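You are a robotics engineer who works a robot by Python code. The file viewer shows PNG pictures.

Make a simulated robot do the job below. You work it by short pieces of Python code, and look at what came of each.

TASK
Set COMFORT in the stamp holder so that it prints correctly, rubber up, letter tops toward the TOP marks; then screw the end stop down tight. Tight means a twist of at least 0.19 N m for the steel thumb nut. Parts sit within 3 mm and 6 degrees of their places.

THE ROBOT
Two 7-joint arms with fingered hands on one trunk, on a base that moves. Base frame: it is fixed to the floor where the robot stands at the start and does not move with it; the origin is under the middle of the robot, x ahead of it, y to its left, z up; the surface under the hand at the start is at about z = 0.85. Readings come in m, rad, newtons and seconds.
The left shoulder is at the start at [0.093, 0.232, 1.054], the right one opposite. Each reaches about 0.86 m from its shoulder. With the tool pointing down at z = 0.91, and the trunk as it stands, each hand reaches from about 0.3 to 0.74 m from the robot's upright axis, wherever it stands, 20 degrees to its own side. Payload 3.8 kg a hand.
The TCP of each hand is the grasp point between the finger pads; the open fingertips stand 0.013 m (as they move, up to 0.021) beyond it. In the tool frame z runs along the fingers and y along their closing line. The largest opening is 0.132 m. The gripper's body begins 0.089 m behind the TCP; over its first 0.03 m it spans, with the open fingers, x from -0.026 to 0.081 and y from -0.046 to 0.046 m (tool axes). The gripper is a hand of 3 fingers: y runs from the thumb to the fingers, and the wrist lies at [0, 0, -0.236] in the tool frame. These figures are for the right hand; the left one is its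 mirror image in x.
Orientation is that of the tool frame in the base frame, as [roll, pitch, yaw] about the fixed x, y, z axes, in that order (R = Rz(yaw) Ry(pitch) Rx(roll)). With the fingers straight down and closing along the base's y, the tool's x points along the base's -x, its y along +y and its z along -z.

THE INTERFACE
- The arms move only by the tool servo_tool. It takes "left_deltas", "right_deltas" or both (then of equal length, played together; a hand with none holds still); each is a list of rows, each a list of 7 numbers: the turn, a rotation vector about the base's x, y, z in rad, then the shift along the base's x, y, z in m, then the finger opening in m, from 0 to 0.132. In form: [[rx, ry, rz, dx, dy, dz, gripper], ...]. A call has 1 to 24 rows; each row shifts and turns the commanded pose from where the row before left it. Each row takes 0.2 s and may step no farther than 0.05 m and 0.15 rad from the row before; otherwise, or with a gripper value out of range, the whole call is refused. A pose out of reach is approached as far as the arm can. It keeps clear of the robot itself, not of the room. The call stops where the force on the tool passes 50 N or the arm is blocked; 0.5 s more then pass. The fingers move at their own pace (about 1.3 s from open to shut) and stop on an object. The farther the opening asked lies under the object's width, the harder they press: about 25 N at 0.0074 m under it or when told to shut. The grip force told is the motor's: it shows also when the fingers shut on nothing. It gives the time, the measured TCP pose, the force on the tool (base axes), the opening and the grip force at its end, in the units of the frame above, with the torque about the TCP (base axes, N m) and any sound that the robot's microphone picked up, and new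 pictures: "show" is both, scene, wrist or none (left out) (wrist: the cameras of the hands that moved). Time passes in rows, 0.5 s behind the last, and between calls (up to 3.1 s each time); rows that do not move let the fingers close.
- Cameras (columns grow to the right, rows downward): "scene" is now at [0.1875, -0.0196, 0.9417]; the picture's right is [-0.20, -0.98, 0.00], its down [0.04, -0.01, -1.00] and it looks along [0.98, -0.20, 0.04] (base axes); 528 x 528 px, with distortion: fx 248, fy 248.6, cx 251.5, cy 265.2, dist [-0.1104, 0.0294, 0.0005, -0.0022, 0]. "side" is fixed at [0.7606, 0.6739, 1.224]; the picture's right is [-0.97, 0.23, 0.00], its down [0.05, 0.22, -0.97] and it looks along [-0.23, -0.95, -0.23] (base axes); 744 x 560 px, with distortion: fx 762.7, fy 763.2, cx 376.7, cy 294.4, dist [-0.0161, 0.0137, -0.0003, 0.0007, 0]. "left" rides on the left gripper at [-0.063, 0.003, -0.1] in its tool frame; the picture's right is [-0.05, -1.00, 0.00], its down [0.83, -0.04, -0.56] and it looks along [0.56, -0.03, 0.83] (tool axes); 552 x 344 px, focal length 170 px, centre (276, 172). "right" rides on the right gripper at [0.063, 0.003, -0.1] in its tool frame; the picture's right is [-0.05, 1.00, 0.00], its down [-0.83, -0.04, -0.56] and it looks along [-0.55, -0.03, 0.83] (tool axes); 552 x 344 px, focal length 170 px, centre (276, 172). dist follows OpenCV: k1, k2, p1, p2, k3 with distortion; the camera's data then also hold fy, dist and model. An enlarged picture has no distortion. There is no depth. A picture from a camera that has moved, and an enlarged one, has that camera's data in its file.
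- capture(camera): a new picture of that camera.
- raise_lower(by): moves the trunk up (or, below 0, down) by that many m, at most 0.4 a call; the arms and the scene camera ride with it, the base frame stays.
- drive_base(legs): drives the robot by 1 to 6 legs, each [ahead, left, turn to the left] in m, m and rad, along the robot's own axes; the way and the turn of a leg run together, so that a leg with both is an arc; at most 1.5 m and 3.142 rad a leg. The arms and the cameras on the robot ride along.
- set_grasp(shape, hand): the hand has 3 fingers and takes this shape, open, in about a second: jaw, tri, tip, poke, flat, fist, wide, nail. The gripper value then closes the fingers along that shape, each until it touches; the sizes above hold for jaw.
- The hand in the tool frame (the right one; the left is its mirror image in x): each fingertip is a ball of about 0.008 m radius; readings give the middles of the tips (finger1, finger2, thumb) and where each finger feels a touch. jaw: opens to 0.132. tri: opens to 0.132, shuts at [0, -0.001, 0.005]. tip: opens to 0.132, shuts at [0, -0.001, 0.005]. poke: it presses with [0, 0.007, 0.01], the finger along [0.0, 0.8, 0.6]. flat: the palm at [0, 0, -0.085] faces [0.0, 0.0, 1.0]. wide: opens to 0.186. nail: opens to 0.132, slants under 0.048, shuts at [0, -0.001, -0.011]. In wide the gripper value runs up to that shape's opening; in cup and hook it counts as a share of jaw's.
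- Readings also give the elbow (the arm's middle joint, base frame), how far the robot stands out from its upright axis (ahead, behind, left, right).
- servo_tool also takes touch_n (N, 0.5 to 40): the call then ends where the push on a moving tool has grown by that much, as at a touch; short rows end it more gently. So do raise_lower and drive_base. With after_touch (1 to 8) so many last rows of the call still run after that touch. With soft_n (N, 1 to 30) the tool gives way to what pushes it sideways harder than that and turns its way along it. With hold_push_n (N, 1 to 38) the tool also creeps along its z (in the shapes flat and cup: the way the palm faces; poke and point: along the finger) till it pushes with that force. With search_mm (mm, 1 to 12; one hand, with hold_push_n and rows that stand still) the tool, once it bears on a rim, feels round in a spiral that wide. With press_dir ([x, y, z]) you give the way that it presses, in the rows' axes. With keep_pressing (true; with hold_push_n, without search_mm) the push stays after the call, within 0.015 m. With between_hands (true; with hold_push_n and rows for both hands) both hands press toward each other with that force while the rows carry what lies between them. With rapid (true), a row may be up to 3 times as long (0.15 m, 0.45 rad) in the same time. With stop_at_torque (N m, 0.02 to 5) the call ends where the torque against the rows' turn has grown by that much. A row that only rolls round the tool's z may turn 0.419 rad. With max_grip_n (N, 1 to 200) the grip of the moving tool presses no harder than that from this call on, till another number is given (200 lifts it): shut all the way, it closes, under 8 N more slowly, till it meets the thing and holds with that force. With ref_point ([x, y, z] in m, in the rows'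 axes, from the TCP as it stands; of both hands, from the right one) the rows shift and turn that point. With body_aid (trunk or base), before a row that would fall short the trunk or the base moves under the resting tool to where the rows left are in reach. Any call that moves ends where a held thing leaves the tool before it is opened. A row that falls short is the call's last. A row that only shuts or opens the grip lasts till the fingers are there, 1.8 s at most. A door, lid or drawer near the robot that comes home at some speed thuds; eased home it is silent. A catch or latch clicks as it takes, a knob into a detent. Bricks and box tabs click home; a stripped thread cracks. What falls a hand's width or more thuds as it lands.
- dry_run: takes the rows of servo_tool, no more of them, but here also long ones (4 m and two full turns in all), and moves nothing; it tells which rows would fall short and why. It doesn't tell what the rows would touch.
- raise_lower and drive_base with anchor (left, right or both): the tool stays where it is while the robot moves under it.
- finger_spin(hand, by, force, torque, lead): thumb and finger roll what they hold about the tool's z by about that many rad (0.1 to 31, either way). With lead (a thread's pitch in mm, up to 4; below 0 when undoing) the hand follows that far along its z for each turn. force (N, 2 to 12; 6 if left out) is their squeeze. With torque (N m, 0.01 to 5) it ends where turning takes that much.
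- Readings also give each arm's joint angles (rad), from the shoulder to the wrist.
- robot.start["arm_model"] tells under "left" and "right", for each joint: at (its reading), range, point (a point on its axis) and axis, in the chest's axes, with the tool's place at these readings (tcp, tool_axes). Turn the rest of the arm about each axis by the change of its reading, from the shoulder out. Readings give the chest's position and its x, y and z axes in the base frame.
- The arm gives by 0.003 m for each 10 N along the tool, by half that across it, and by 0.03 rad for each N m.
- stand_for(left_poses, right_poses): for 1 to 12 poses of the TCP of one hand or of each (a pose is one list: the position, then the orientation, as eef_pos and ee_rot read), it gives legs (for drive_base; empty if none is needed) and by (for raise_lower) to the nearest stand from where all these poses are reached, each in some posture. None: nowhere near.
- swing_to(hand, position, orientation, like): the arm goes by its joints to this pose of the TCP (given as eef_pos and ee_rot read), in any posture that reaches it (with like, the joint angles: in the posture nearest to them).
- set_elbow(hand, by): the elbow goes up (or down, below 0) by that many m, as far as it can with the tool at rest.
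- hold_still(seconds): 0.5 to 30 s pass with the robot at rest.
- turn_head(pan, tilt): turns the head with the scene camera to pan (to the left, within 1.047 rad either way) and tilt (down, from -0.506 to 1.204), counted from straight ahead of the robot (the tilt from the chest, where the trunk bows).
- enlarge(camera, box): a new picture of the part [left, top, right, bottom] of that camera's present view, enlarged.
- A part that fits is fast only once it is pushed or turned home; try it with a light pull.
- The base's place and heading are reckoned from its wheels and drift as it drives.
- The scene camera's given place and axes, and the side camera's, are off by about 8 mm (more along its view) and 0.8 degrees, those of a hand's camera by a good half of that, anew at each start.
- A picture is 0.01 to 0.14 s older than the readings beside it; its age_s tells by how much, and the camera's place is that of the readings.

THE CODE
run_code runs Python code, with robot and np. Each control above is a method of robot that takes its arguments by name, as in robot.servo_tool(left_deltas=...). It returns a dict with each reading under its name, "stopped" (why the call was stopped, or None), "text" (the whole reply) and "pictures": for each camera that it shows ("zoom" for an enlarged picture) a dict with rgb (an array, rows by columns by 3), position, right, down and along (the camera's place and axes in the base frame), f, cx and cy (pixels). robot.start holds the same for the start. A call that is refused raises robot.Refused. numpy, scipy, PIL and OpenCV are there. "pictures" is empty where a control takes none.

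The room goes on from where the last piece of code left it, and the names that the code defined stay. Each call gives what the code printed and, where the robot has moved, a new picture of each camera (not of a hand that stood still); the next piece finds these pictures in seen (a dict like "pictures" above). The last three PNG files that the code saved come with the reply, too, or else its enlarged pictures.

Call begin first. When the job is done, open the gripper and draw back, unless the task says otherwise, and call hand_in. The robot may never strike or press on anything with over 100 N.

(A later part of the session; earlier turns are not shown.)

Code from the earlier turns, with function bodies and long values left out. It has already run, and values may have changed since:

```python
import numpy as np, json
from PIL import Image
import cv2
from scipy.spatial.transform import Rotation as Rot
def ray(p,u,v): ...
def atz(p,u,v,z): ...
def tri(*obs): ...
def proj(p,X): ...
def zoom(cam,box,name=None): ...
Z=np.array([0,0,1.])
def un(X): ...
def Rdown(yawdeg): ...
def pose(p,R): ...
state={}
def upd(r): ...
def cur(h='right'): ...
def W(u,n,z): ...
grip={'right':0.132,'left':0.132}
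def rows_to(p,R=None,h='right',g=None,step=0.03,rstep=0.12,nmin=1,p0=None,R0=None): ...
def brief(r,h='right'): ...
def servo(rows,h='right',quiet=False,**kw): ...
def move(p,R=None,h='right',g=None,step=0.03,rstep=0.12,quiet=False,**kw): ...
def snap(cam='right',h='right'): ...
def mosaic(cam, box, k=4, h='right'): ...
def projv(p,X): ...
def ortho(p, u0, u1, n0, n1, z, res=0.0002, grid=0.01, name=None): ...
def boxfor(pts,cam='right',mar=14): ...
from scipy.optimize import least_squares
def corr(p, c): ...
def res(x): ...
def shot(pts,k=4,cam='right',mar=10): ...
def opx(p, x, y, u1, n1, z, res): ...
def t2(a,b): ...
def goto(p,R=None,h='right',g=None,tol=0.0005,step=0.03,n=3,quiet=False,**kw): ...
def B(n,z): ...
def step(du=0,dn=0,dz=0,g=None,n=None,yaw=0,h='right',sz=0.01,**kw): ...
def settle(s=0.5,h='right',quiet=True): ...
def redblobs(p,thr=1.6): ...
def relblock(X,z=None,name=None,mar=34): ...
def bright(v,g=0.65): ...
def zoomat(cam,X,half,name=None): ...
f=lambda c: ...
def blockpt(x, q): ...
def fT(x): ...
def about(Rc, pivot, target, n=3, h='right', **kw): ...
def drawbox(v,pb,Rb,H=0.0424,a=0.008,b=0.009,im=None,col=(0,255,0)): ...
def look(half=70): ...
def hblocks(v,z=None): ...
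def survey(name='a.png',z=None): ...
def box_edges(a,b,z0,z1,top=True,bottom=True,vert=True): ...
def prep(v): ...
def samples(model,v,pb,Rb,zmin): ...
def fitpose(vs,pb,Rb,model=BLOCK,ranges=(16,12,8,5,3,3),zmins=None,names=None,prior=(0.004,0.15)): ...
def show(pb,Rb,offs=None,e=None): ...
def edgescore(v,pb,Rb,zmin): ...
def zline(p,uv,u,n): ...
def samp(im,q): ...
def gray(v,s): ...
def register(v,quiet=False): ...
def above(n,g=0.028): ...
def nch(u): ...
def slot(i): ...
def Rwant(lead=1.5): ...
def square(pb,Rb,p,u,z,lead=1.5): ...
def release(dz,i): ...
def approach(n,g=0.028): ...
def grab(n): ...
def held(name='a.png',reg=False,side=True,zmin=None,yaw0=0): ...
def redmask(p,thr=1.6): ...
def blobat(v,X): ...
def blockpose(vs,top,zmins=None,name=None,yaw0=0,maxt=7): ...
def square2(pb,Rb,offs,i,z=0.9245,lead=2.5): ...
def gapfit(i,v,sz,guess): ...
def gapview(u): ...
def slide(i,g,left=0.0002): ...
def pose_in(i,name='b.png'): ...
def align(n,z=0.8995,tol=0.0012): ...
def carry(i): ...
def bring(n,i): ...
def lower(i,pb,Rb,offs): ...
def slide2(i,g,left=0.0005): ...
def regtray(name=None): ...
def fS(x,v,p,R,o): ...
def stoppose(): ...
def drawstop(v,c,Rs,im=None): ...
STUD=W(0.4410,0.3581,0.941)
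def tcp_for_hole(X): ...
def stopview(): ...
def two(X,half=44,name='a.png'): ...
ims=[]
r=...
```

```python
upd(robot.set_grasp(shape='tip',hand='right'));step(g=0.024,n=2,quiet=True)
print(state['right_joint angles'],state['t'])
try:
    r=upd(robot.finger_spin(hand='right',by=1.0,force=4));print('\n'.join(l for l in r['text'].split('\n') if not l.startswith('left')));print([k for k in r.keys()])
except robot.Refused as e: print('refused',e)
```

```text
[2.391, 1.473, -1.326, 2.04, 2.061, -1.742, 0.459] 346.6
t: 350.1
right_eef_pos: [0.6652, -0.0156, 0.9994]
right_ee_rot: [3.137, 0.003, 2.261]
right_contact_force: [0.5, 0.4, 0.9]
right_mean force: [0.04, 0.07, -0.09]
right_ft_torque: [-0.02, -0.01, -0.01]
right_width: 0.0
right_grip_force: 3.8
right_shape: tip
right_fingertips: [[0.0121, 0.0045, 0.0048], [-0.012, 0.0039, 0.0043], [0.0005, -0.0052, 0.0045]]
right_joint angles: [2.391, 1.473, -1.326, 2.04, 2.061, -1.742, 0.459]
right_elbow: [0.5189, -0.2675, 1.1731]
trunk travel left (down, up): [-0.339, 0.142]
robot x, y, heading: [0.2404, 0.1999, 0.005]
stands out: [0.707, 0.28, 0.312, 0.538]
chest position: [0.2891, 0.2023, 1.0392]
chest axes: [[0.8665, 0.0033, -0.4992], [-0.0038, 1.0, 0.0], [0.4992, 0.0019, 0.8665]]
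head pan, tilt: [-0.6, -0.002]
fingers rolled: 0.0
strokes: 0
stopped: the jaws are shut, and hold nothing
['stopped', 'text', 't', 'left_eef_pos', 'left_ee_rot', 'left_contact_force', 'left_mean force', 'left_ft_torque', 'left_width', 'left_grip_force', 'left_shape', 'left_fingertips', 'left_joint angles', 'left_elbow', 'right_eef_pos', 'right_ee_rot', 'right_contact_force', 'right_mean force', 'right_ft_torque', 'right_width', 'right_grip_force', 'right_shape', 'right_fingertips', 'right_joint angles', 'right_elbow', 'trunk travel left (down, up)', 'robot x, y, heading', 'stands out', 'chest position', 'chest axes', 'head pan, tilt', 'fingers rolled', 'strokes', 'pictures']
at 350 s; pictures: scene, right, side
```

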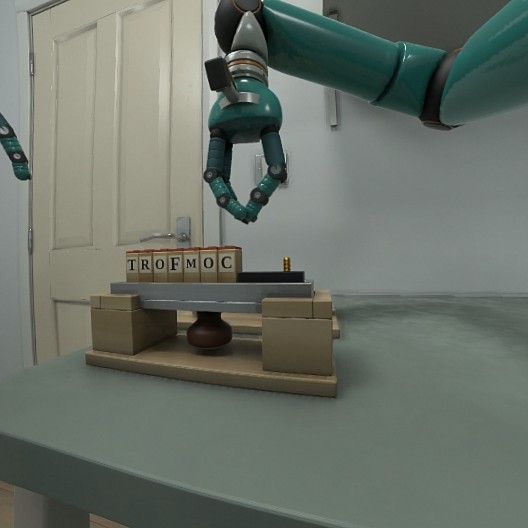

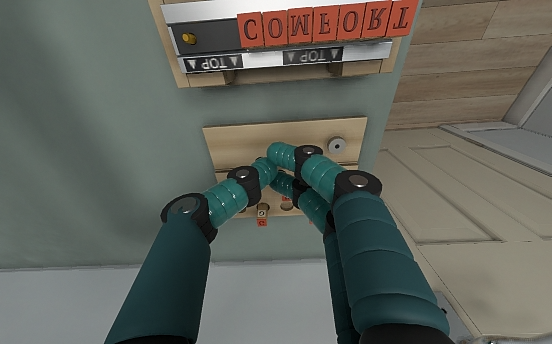

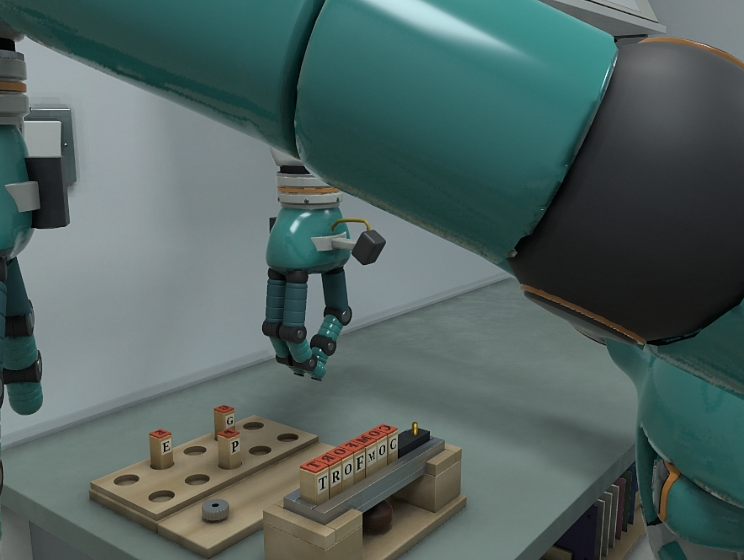

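```python
grip['right']=0.0
upd(robot.set_grasp(shape='nail',hand='right'));step(g=0.032,n=2,quiet=True)
NUT=W(0.5849,0.4839,0.8734);RN=Rdown(-50)
move(NUT+W(-0.0021,0,0.11),RN,quiet=True)
move(NUT+W(-0.0021,0,0.012),RN,step=0.02);settle()
def nutview(X,name='a.png',mar=40):
    v=shot([X],6,mar=mar);im=ortho(v,un(X)[0]-0.035,un(X)[0]+0.035,un(X)[1]-0.025,un(X)[1]+0.025,X[2],0.0001,grid=0.005)
    p,R=cur();c=un(p+R.apply([0,0.0021,0]));cv2.circle(im,(int((un(X)[0]+0.035-c[0])/0.0001),int((un(X)[1]+0.025-c[1])/0.0001)),110,(0,255,0),1)
    Image.fromarray(im).save(name);return v
v=nutview(NUT);zoomat('side',NUT,62,'b.png');
```

```text
t=355.9 right un=[0.5829 0.4849 0.8852] dR=[ -0.1    0.07 -90.11] F=[-0.2  0.4  0.7] T=[ 0.002  0.028 -0.02 ] w=0.0327 gf=0.1 stop=None
at 356 s; pictures: scene, right, side, a.png, b.png
```

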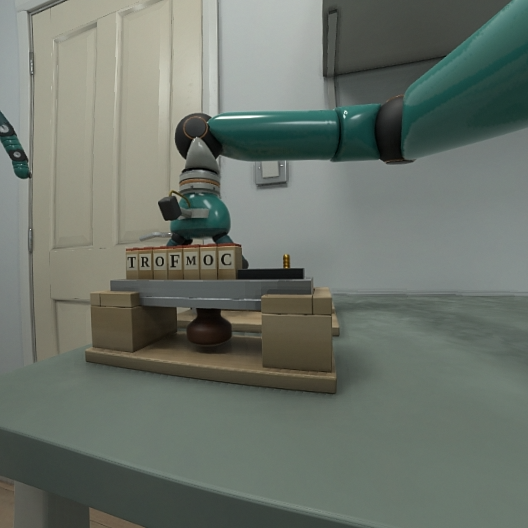

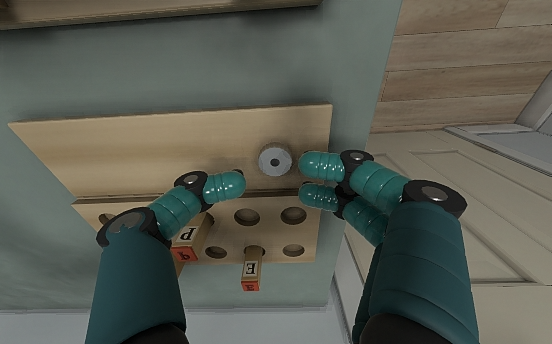

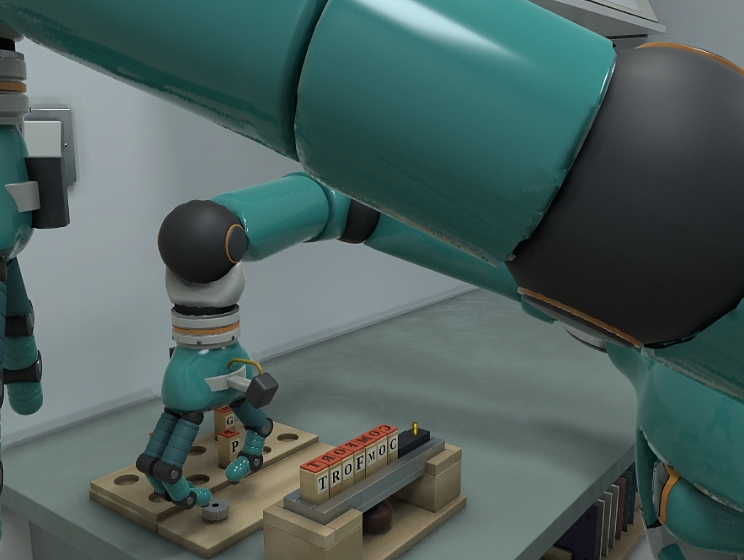

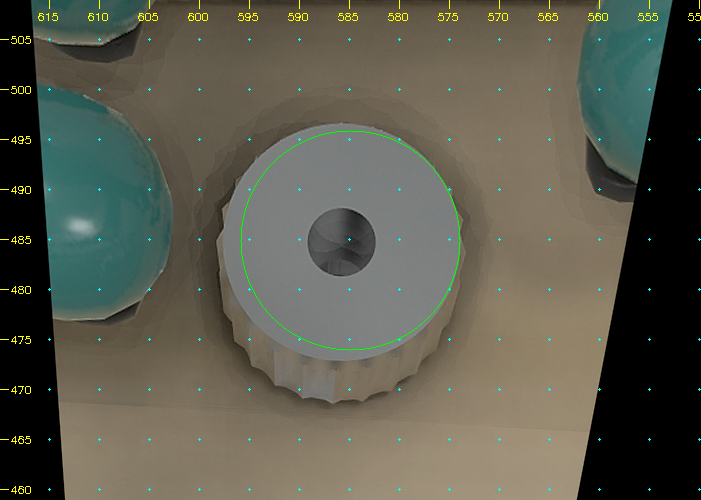

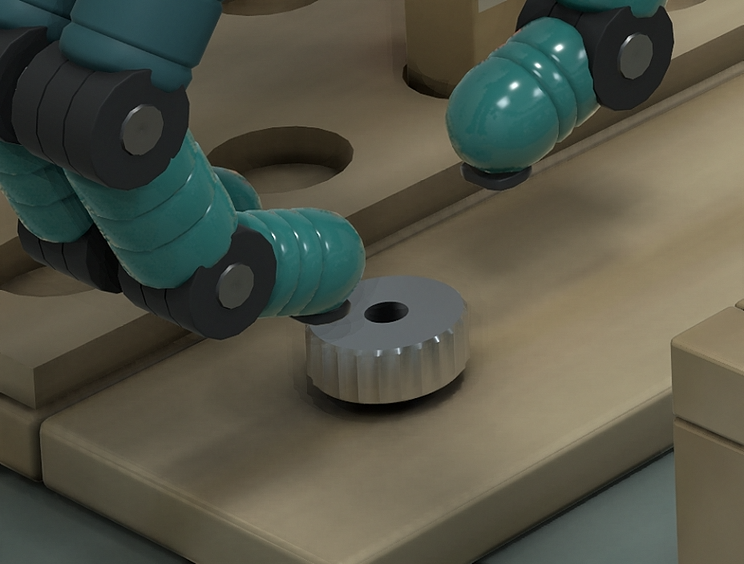

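```python
r=step(0.0006,-0.0002,-0.016,sz=0.004,touch_n=3)
if not r['stopped']: r=step(0,0,-0.011,sz=0.001,touch_n=3)
settle(quiet=False);print(state['right_fingertips'],state.get('right_touch'))
v=nutview(NUT);zoomat('side',NUT,62,'b.png');
```

```text
t=357.9 right un=[0.5842 0.4849 0.8687] dR=[ -0.09   0.14 -90.11] F=[-0.3  0.3 -0.5] T=[0.038 0.032 0.04 ] w=0.0327 gf=0.0 stop=None
t=360.4 right un=[0.5836 0.4851 0.8587] dR=[  0.13   0.37 -90.  ] F=[ 0.9 -0.6  1.4] T=[-0.023 -0.019  0.03 ] w=0.0327 gf=0.2 stop=None
t=360.9 right un=[0.5835 0.4851 0.8587] dR=[  0.13   0.37 -90.  ] F=[0.2 0.1 1.9] T=[-0.033  0.024 -0.02 ] w=0.0327 gf=0.1 stop=None
[[0.0117, 0.0239, -0.0106], [-0.0132, 0.0239, -0.0108], [0.0002, -0.0249, -0.0117]] [[0.0085, 0.0193, -0.0026], [-0.0133, 0.0192, -0.0034], None]
at 361 s; pictures: scene, right, side, a.png, b.png
```

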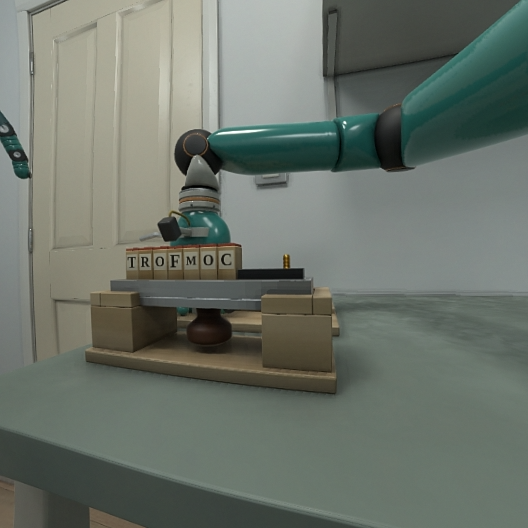

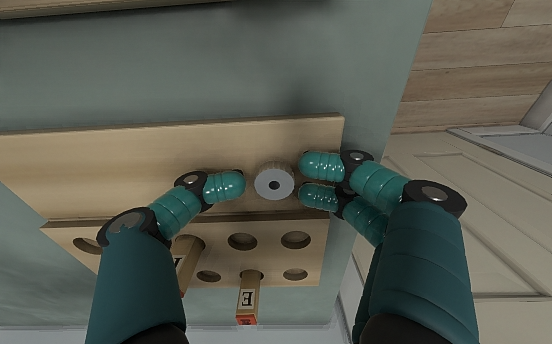

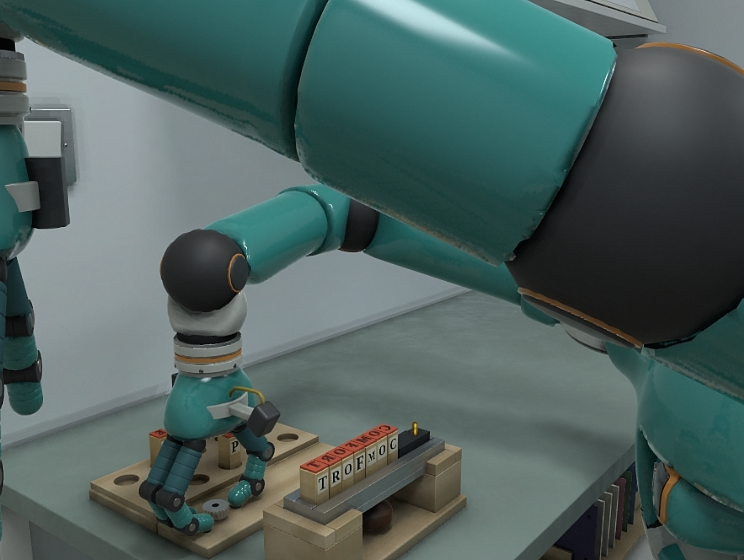

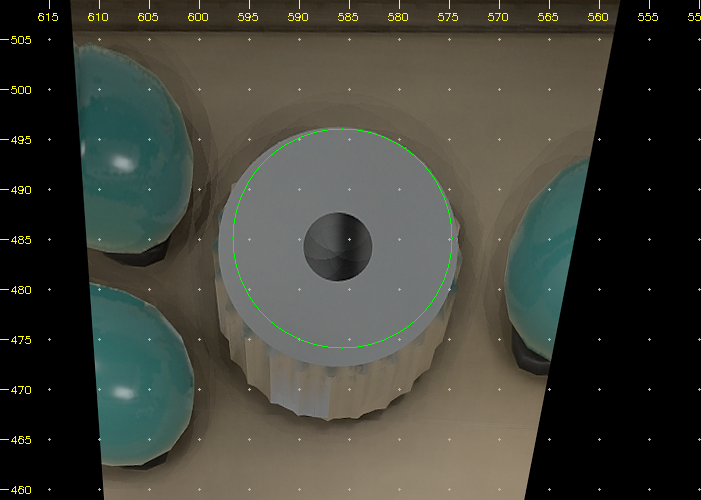

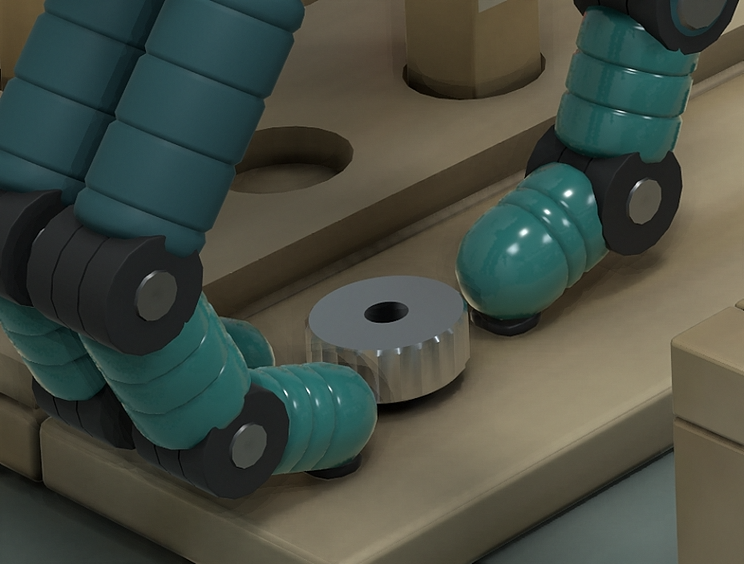

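```python
r=step(g=0.0,max_grip_n=6);settle();print(state['right_fingertips'],state.get('right_touch'))
step(0,0,0.016,sz=0.004,quiet=True);step(0,0,0.09,sz=0.015,quiet=True);settle(quiet=False);print(state['right_fingertips'],state.get('right_touch'))
p,R=cur();vN=shot([p+Z*0.01],6,mar=40);Image.fromarray(bright(vN)).save('a.png');pN,RN_=p,R
sz,sc=two(p+Z*0.01,name='b.png')
```

```text
t=361.6 right un=[0.5832 0.4851 0.8586] dR=[ -0.     0.38 -90.  ] F=[0.  0.4 1.7] T=[-0.008 -0.006 -0.04 ] w=0.0206 gf=0.0 stop=None
[[0.013, 0.0153, -0.0104], [-0.0128, 0.0145, -0.0114], [-0.0002, -0.0194, -0.012]] [[0.0089, 0.0118, -0.0071], [-0.0073, 0.0111, -0.0105], [-0.0004, -0.0121, -0.0114]]
t=365.3 right un=[0.5837 0.4834 0.9646] dR=[ -0.     0.38 -90.  ] F=[ 0.2 -0.4 -0.4] T=[0.036 0.004 0.   ] w=0.0157 gf=5.8 stop=None
[[0.013, 0.0153, -0.0104], [-0.0128, 0.0145, -0.0114], [-0.0005, -0.0195, -0.0122]] [[0.0083, 0.0098, -0.0113], [-0.0076, 0.0096, -0.0109], [-0.0011, -0.0125, -0.0122]]
at 365 s; pictures: scene, right, side, a.png, b.png
```

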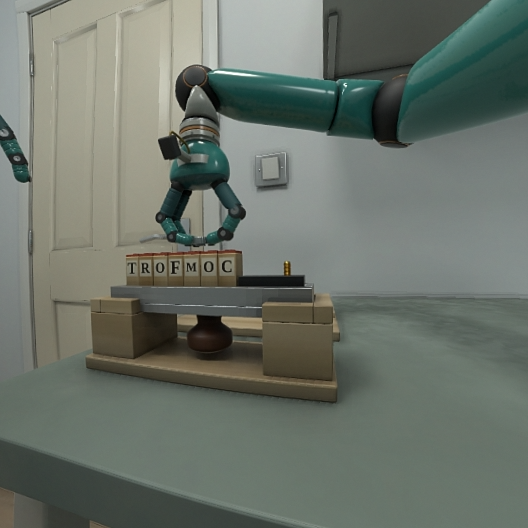

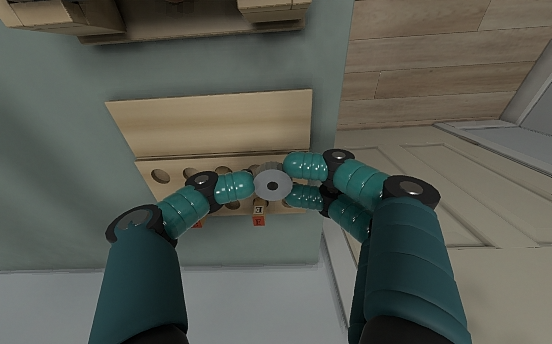

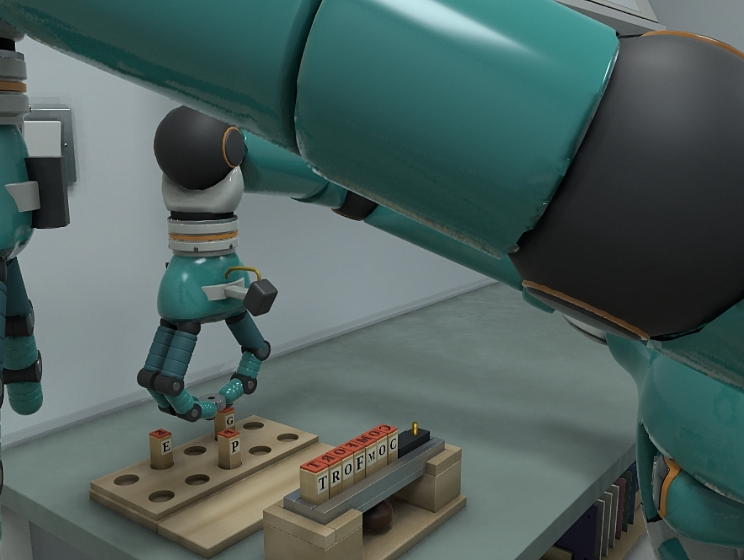

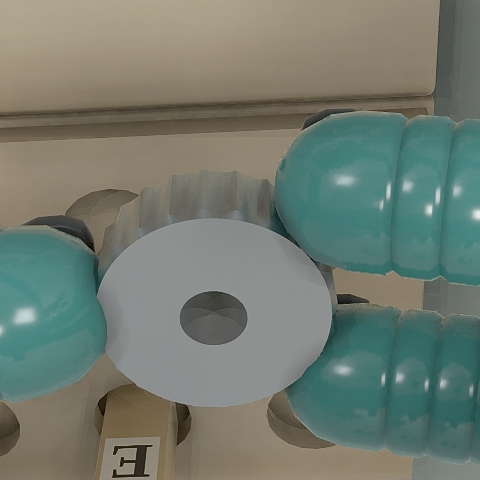

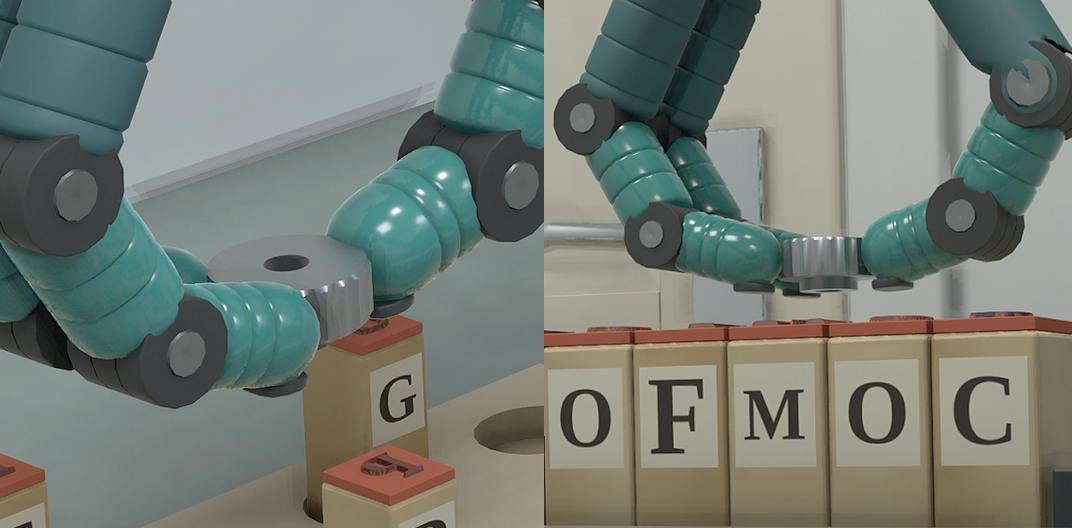

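```python
def fitnut(v,p,R,guess=(0,0.001,-0.0145),rad=0.012,name=None):
    # edge fit of the top face's rim, pose in the tool frame
    lab=cv2.cvtColor(cv2.GaussianBlur(bright(v),(0,0),0.9).astype(np.float32)/255,cv2.COLOR_RGB2Lab)
    th=np.arange(72)*np.pi/36;x=np.r_[guess,0,0]
    def pts(x,r): return p+R.apply(x[:3]+Rot.from_rotvec([x[3],x[4],0]).apply(np.c_[r*np.cos(th),r*np.sin(th),0*th]))
    for rng in(14,8,4,3):
        D=[]
        for r in(rad,0.0034):
            q=projv(v,pts(x,r));n=q-q.mean(0);n/=np.linalg.norm(n,axis=1)[:,None];s=np.arange(-rng-1,rng+1.01,0.5)
            P=(q[:,None]+s[None,:,None]*n[:,None]).astype(np.float32);pr=cv2.remap(lab,P[...,0],P[...,1],cv2.INTER_LINEAR)
            g=np.linalg.norm(pr[:,4:]-pr[:,:-4],axis=2);j=(np.sqrt(g)*np.exp(-0.5*(s[2:-2]/rng)**2)).argmax(1);D.append((r,n,q+s[2:-2][j][:,None]*n))
        def f(x):
            e=np.concatenate([((projv(v,pts(x,r))-m)*n).sum(1) for r,n,m in D]);c=max(1,rng/4)
            return np.r_[np.sign(e)*np.sqrt(c*c*np.log1p((e/c)**2)),x[3:]/0.1]
        s_=least_squares(f,x,x_scale=[1e-4]*3+[3e-3]*2);x=s_.x
    if name:
        im=bright(v)
        for r in(rad,0.0034):
            for q in projv(v,pts(x,r)): cv2.circle(im,tuple(np.round(q*16).astype(int)),12,(0,255,0),-1,cv2.LINE_AA,4)
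        Image.fromarray(im).save(name)
    print('nut top in tool',(x[:3]*1000).round(2),'tilt',np.degrees(x[3:]).round(1),round(np.sqrt(np.mean(s_.fun**2)),2));return x
xN=fitnut(vN,pN,RN_,guess=(0,-0.0005,-0.0145))
NH=0.0114
def tcp_for_nut(Xbottom,R): return Xbottom-R.apply(xN[:3]+[0,0,NH])
R0=Rdown(88)
move(W(0.50,0.43,0.99),Rdown(20),quiet=True)
move(tcp_for_nut(STUD+Z*0.045,R0),R0,quiet=True)
move(tcp_for_nut(STUD+Z*0.02,R0),R0,step=0.01,quiet=True)
move(tcp_for_nut(STUD+Z*0.006,R0),R0,step=0.005,touch_n=3);settle(1.0)
p,R=cur();v=shot([p+Z*0.01],6,mar=40);xN=fitnut(v,p,R,guess=xN[:3],name='b.png');print(un(p+R.apply(xN[:3]+[0,0,NH]))*1000)
sz,sc=two(STUD+Z*0.004)
```

```text
nut top in tool [ -2.24  -0.9  -13.28] tilt [ 1.  -1.2] 0.32
t=372.5 right un=[0.4388 0.3602 0.946 ] dR=[-0.2  -0.14 48.04] F=[ 0.2 -0.7  0. ] T=[-0.009 -0.021 -0.03 ] w=0.0156 gf=5.8 stop=None
nut top in tool [ -2.34  -0.2  -13.64] tilt [-0.4 -0.2] 0.2
[440.5934 358.6831 948.1379]
at 374 s; pictures: scene, right, side, b.png, a.png
```

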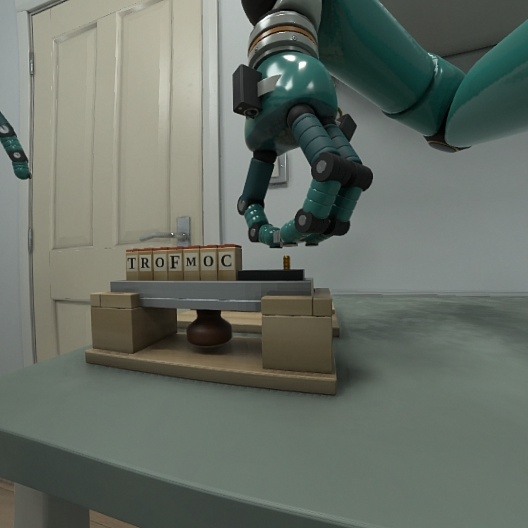

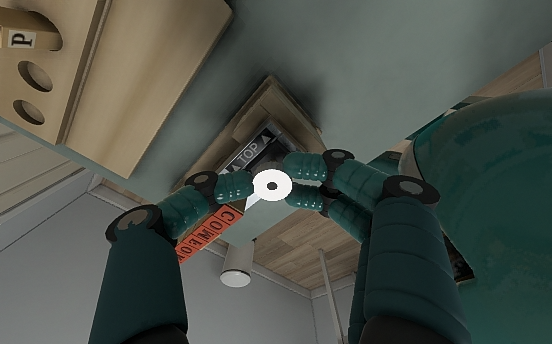

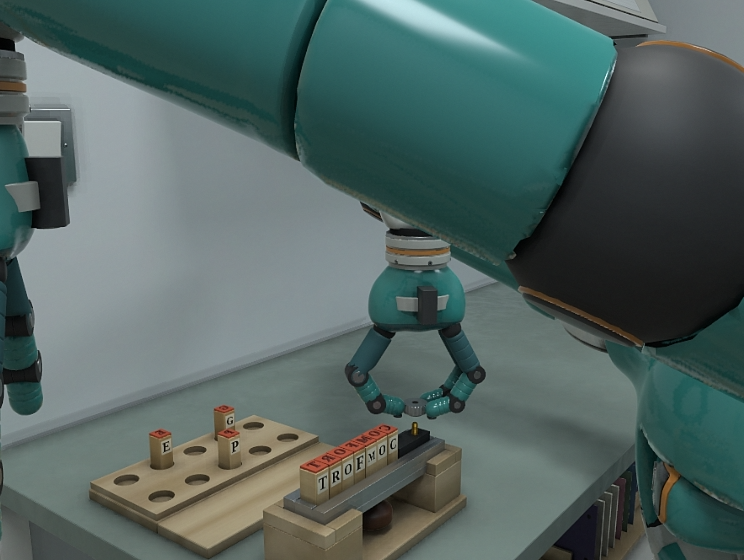

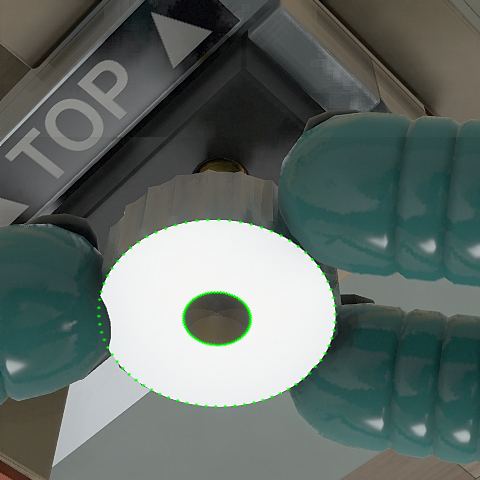

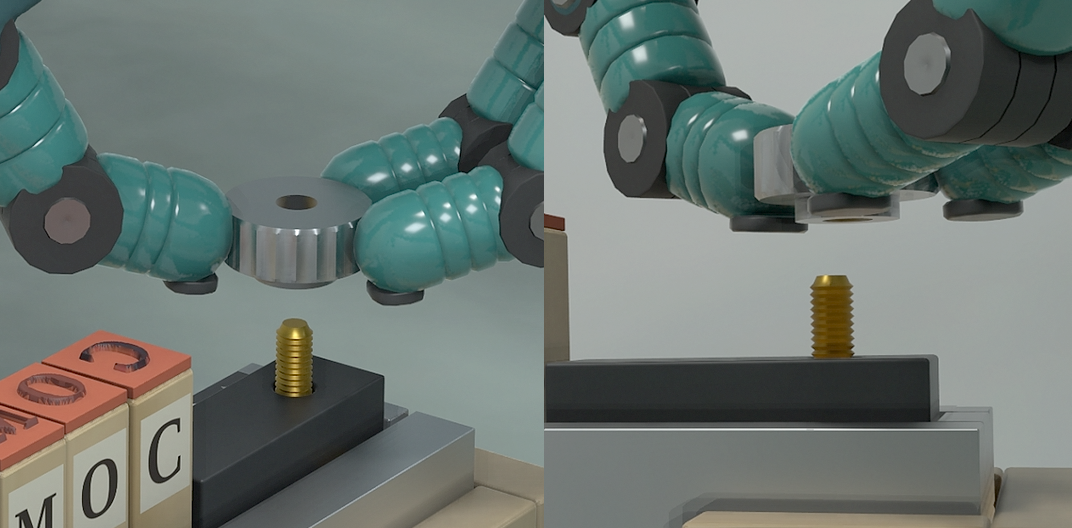

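```python
r=step(0.0016,-0.0009,-0.005,sz=0.002,touch_n=3);settle(1.0)
sz,sc=two(STUD+Z*0.004)
```

```text
t=374.5 right un=[0.4417 0.3589 0.9406] dR=[-0.09 -0.19 48.04] F=[-0.6 -1.  -0.1] T=[-0.013  0.015 -0.02 ] w=0.0156 gf=6.3 stop=None
at 376 s; pictures: scene, right, side, a.png
```

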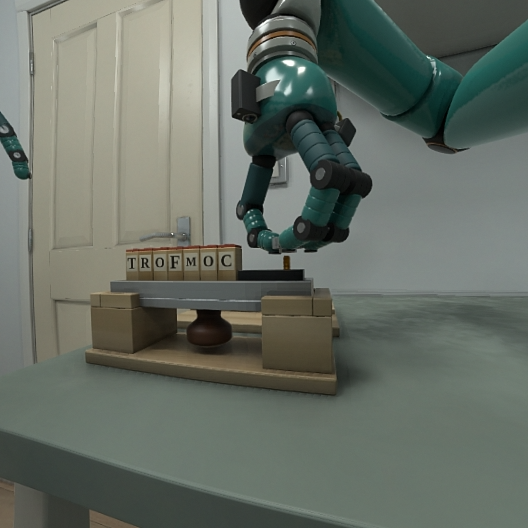

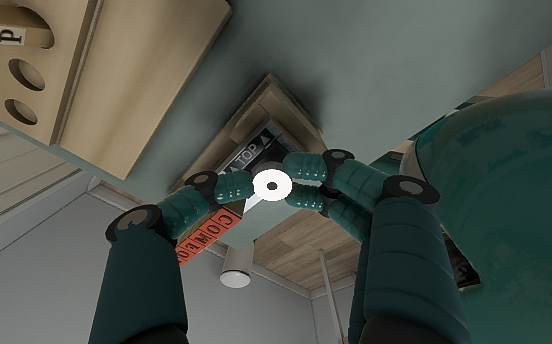

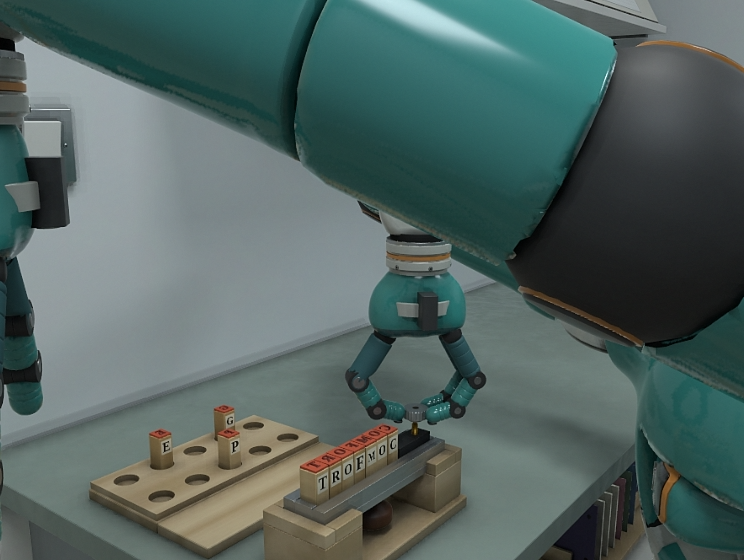

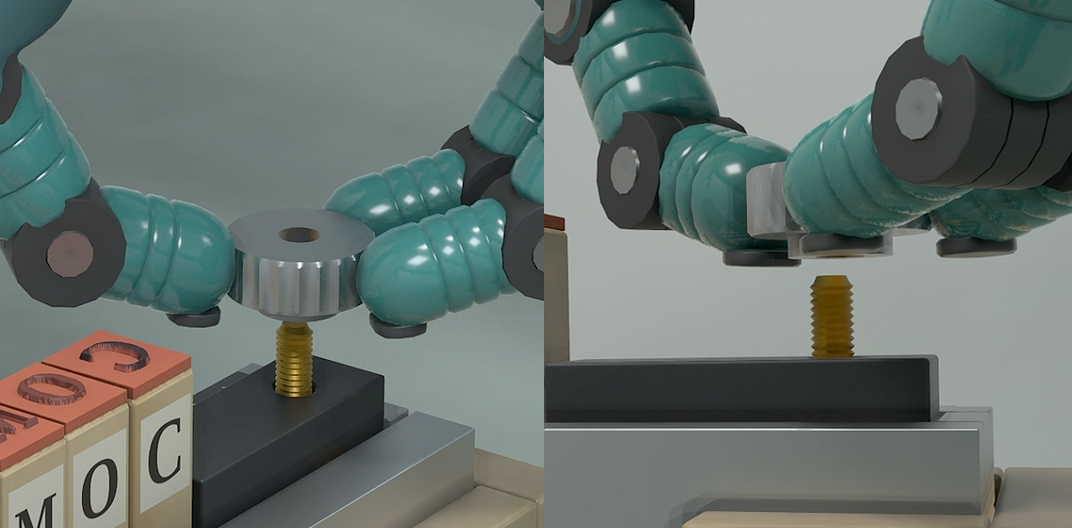

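```python
r=step(0.0011,0,-0.001,sz=0.002,touch_n=3);settle(1.0)
sz,sc=two(STUD+Z*0.004)
```

```text
t=376.0 right un=[0.4427 0.3576 0.9384] dR=[-0.2  -0.14 48.04] F=[-0.3 -0.4  0.2] T=[-0.021  0.009 -0.03 ] w=0.0156 gf=6.2 stop=None
at 377 s; pictures: scene, side, a.png
```

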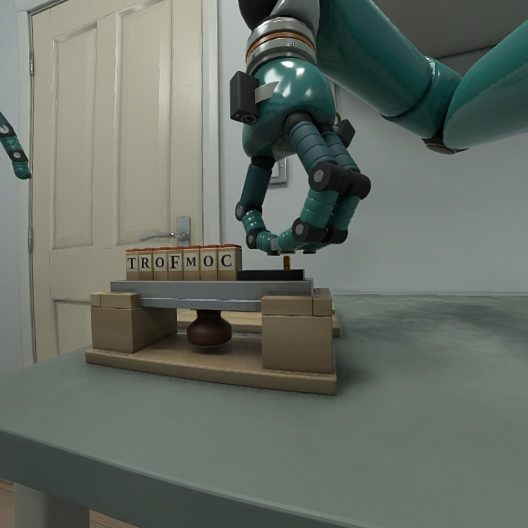

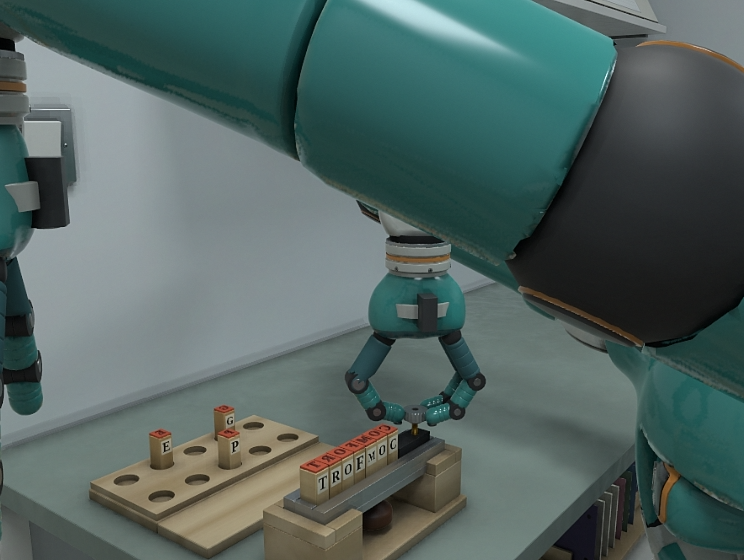

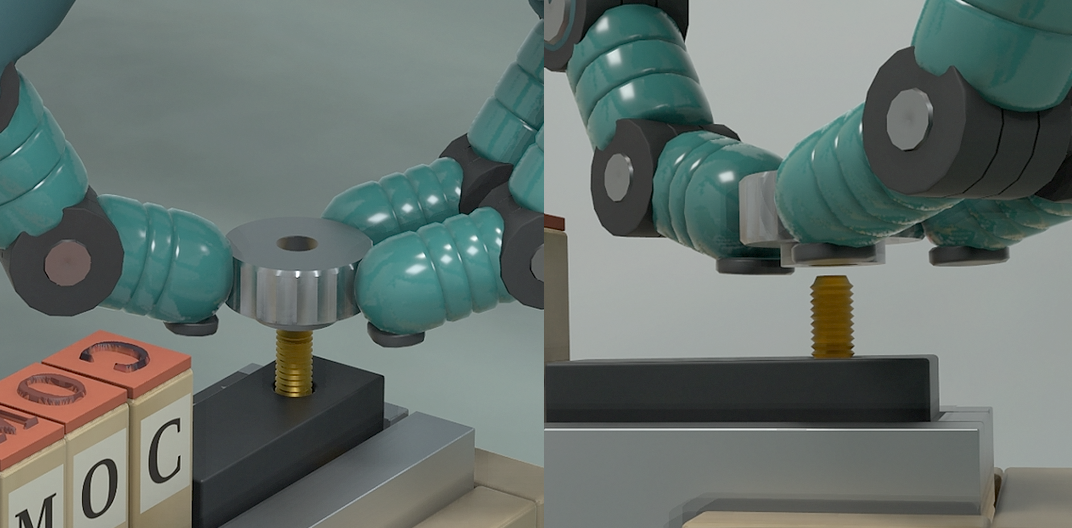

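```python
r=step(0,0.0002,-0.008,sz=0.0008,touch_n=2.5);settle(1.0,quiet=False)
print('\n'.join(l for l in r['text'].split('\n') if not l.startswith('left') and 'chest' not in l))
sz,sc=two(STUD+Z*0.004)
```

```text
t=380.1 right un=[0.442  0.3581 0.9312] dR=[-0.2  -0.14 48.04] F=[ 0.5  1.2 -1.6] T=[-0.035  0.01  -0.03 ] w=0.0151 gf=6.6 stop=stopped in row 11 (right hand): the force on the tool changed by as much as was asked; the commanded pose now lies on the row's line, as far along as the tool got
t=381.1 right un=[0.4419 0.3578 0.931 ] dR=[-0.09 -0.19 48.04] F=[ 0.9  1.9 -0.5] T=[ 0.032  0.04  -0.03 ] w=0.0151 gf=5.4 stop=None
t: 380.1
right_eef_pos: [0.5688, 0.0098, 0.9312]
right_ee_rot: [-3.138, -0.002, -1.605]
right_contact_force: [1.2, -0.6, -1.6]
right_ft_torque: [-0.02, -0.03, -0.03]
right_width: 0.0151
right_grip_force: 6.6
right_shape: nail
right_fingertips: [[0.0114, 0.0134, -0.0114], [-0.0118, 0.0136, -0.0111], [-0.0005, -0.0195, -0.0122]]
right_touch: [[0.0085, 0.009, -0.0114], [-0.0082, 0.0091, -0.0106], [-0.0005, -0.0136, -0.0121]]
right_joint angles: [2.126, 1.499, -1.056, 2.457, 2.056, -1.639, -1.609]
right_elbow: [0.5186, -0.2841, 1.1306]
right joints allow a turn about the tool's z of: [4.712, -1.396]
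trunk travel left (down, up): [-0.337, 0.144]
robot x, y, heading: [0.2404, 0.1999, 0.005]
stands out: [0.707, 0.28, 0.312, 0.55]
head pan, tilt: [-0.6, -0.002]
stopped in row 11 (right hand): the force on the tool changed by as much as was asked; the commanded pose now lies on the row's line, as far along as the tool got
at 381 s; pictures: scene, right, side, a.png
```

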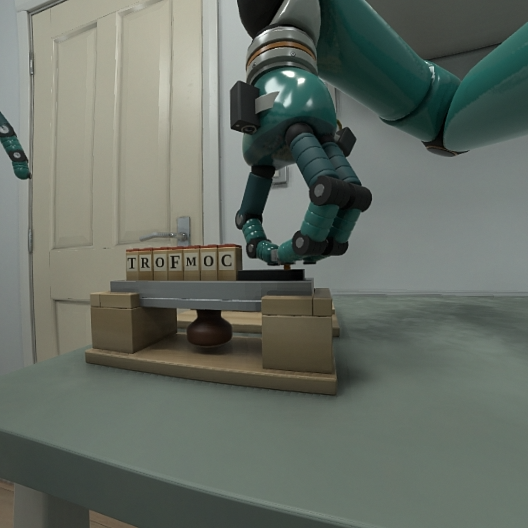

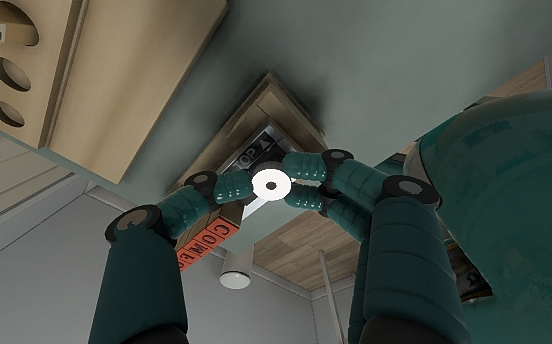

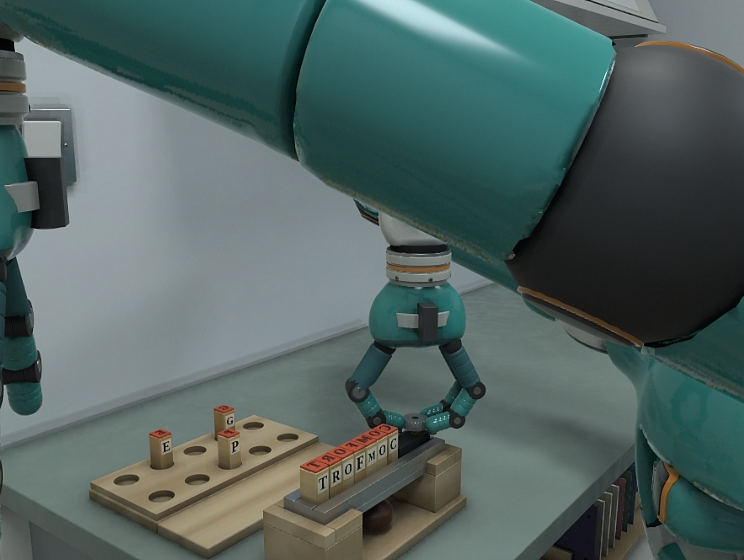

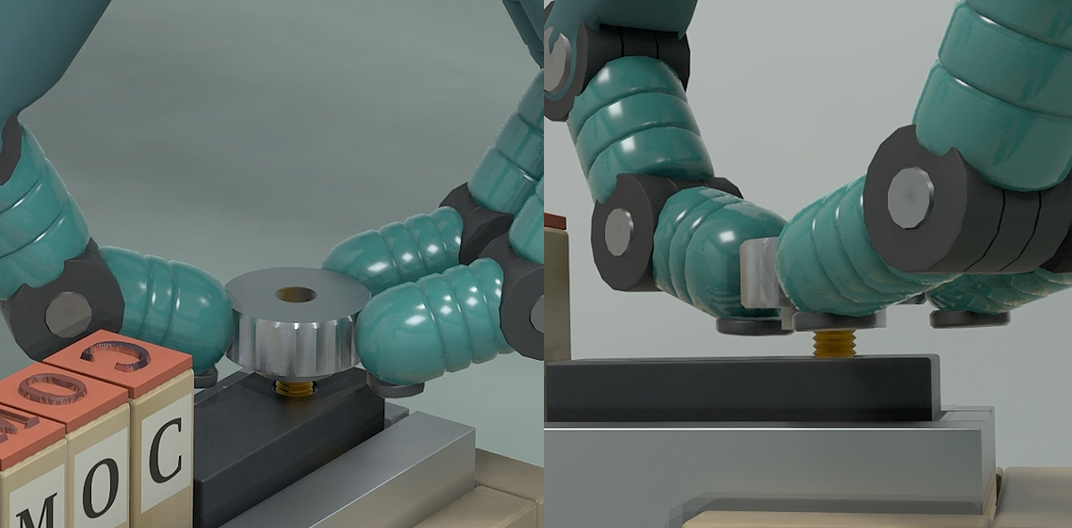

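```python
def yawnow():
    R=cur()[1];y=R.apply([0,1,0]);return np.degrees(np.arctan2(-y[0],y[1]))
def turn(deg,off,dz=0,rs=0.2,g=None,**kw):
    # deg>0: clockwise from above, about the point off (tool frame x,y)
    p,R=cur();n=max(1,int(np.ceil(abs(np.radians(deg))/min(rs,0.148))));a=-np.radians(deg)/n
    ref=R.apply([off[0],off[1],0]);g=grip['right'] if g is None else g
    return servo([[0,0,float(a),0,0,dz/n,g]]*n,ref_point=list(map(float,ref)),**kw)
def extra(r): 
    for l in r['text'].split('\n'):
        if any(w in l for w in('sound','click','heard','crack','thud','mean')) and not l.startswith('left'): print('   ',l)
p,R=cur();v=shot([p+Z*0.01],6,mar=40);xN=fitnut(v,p,R,guess=xN[:3])
for k in range(2):
    r=turn(38,xN[:2],dz=-0.00013,stop_at_torque=0.12);extra(r);r=settle(1.0,quiet=False);extra(r);print(yawnow())
    if r['stopped']: break
sz,sc=two(STUD)
```

```text
nut top in tool [ -0.23  -0.77 -14.75] tilt [-0.3  0.2] 0.25
t=382.4 right un=[0.442  0.3572 0.9315] dR=[ 0.06 -0.11 10.28] F=[ 0.4 -0.2  0.4] T=[-0.045 -0.024  0.03 ] w=0.0151 gf=5.6 stop=None
t=383.4 right un=[0.442  0.3572 0.9316] dR=[ 0.15 -0.1  10.51] F=[ 0.2  0.3 -0.3] T=[ 0.014 -0.001  0.06 ] w=0.0151 gf=5.9 stop=None
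    right_mean force: [0.52, 0.26, -0.11]
50.511640169941316
t=384.7 right un=[0.4429 0.3578 0.9309] dR=[ -0.03  -0.14 -27.99] F=[-0.8  0.9 -1.3] T=[0.002 0.028 0.02 ] w=0.0151 gf=6.0 stop=None
t=385.7 right un=[0.4428 0.3578 0.9309] dR=[ -0.21  -0.04 -27.82] F=[-0.6  0.   0.2] T=[-0.036 -0.004  0.05 ] w=0.0151 gf=6.1 stop=None
    right_mean force: [-0.07, -0.35, 0.06]
12.180867650921156
at 386 s; pictures: scene, right, side, a.png
```

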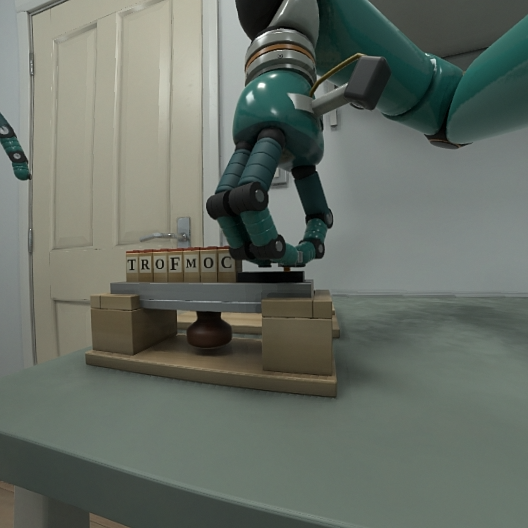

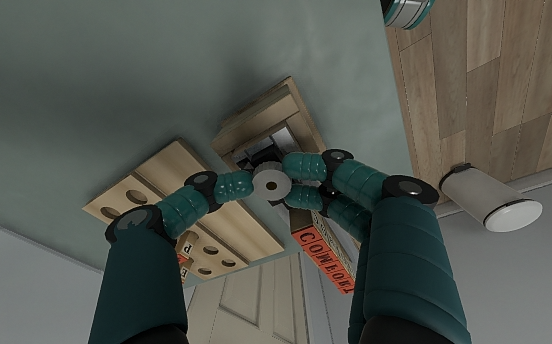

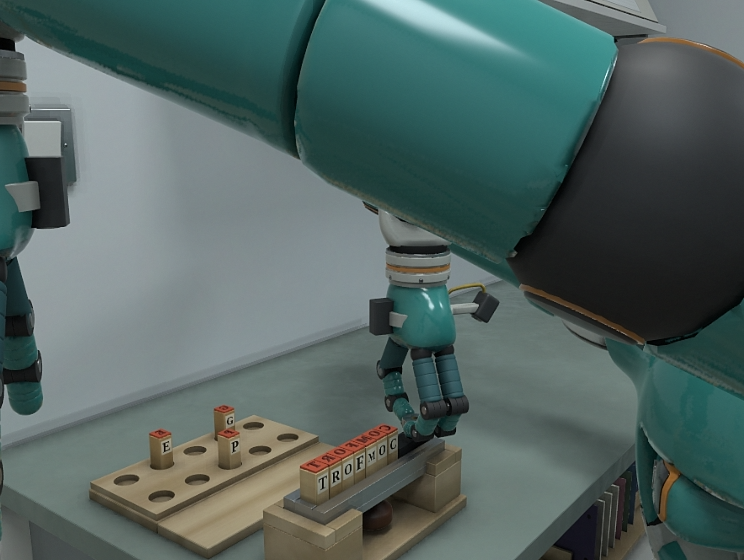

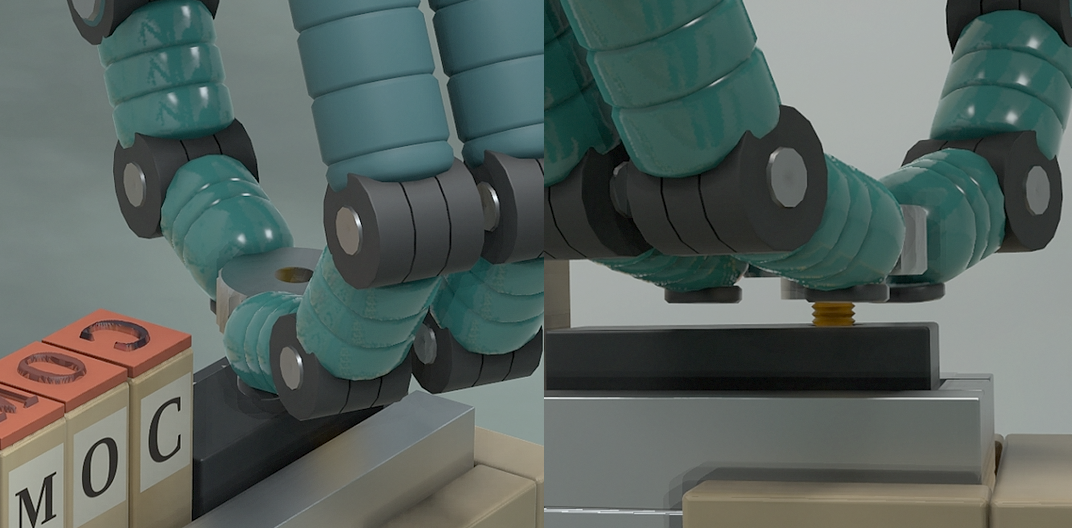

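```python
CEN=np.array([-0.0003,-0.0006])
def stroke(deg=76,y0=88,dz=-0.0002,force=6,lim=0.1,rs=0.148):
    step(g=0.029,n=1,quiet=True)
    turn(-(y0-yawnow()),CEN,quiet=True)
    step(g=0.0,n=1,max_grip_n=force,quiet=True);r0=settle(1.0)
    r=turn(deg,CEN,dz=dz,rs=rs,stop_at_torque=lim,quiet=True)
    r1=settle(0.5);p,R=cur()
    print(f"tcp {(un(p)*1000).round(1)} yaw {yawnow():.0f} F0 {un(np.array(r0['right_mean force'])).round(1)} F1 {un(np.array(r1['right_mean force'])).round(1)} Tz {r['right_ft_torque'][2]} {r1['right_ft_torque'][2]} gf {r0['right_grip_force']} {r1['right_grip_force']} w {r1['right_width']} {r['stopped']}")
    for l in r['text'].split('\n'):
        if any(w in l for w in('sound','click','heard','crack','thud')): print('   ',l)
    return r
for k in range(4):
    r=stroke()
    if r['stopped']: break
sz,sc=two(STUD)
```

```text
tcp [441.7 357.2 930.5] yaw 12 F0 [-0.3 -0.3  0. ] F1 [ 0.2  0.7 -0. ] Tz 0.04 0.02 gf 6.3 6.2 w 0.0155 None
tcp [442.5 357.1 930.4] yaw 12 F0 [-1.2 -0.3  0.1] F1 [0.6 0.4 1.6] Tz 0.05 0.0 gf 5.2 3.9 w 0.0144 None
tcp [443.6 357.8 930.7] yaw 12 F0 [-0.2 -0.2 -0.1] F1 [-3.1  0.8  0.2] Tz 0.0 0.03 gf 4.1 5.9 w 0.0153 None
tcp [442.5 358.6 931.3] yaw 12 F0 [-0.9 -0.5 -0.1] F1 [-0.   0.1  0.1] Tz 0.02 0.01 gf 4.3 4.2 w 0.0152 None
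at 419 s; pictures: scene, side, a.png
```

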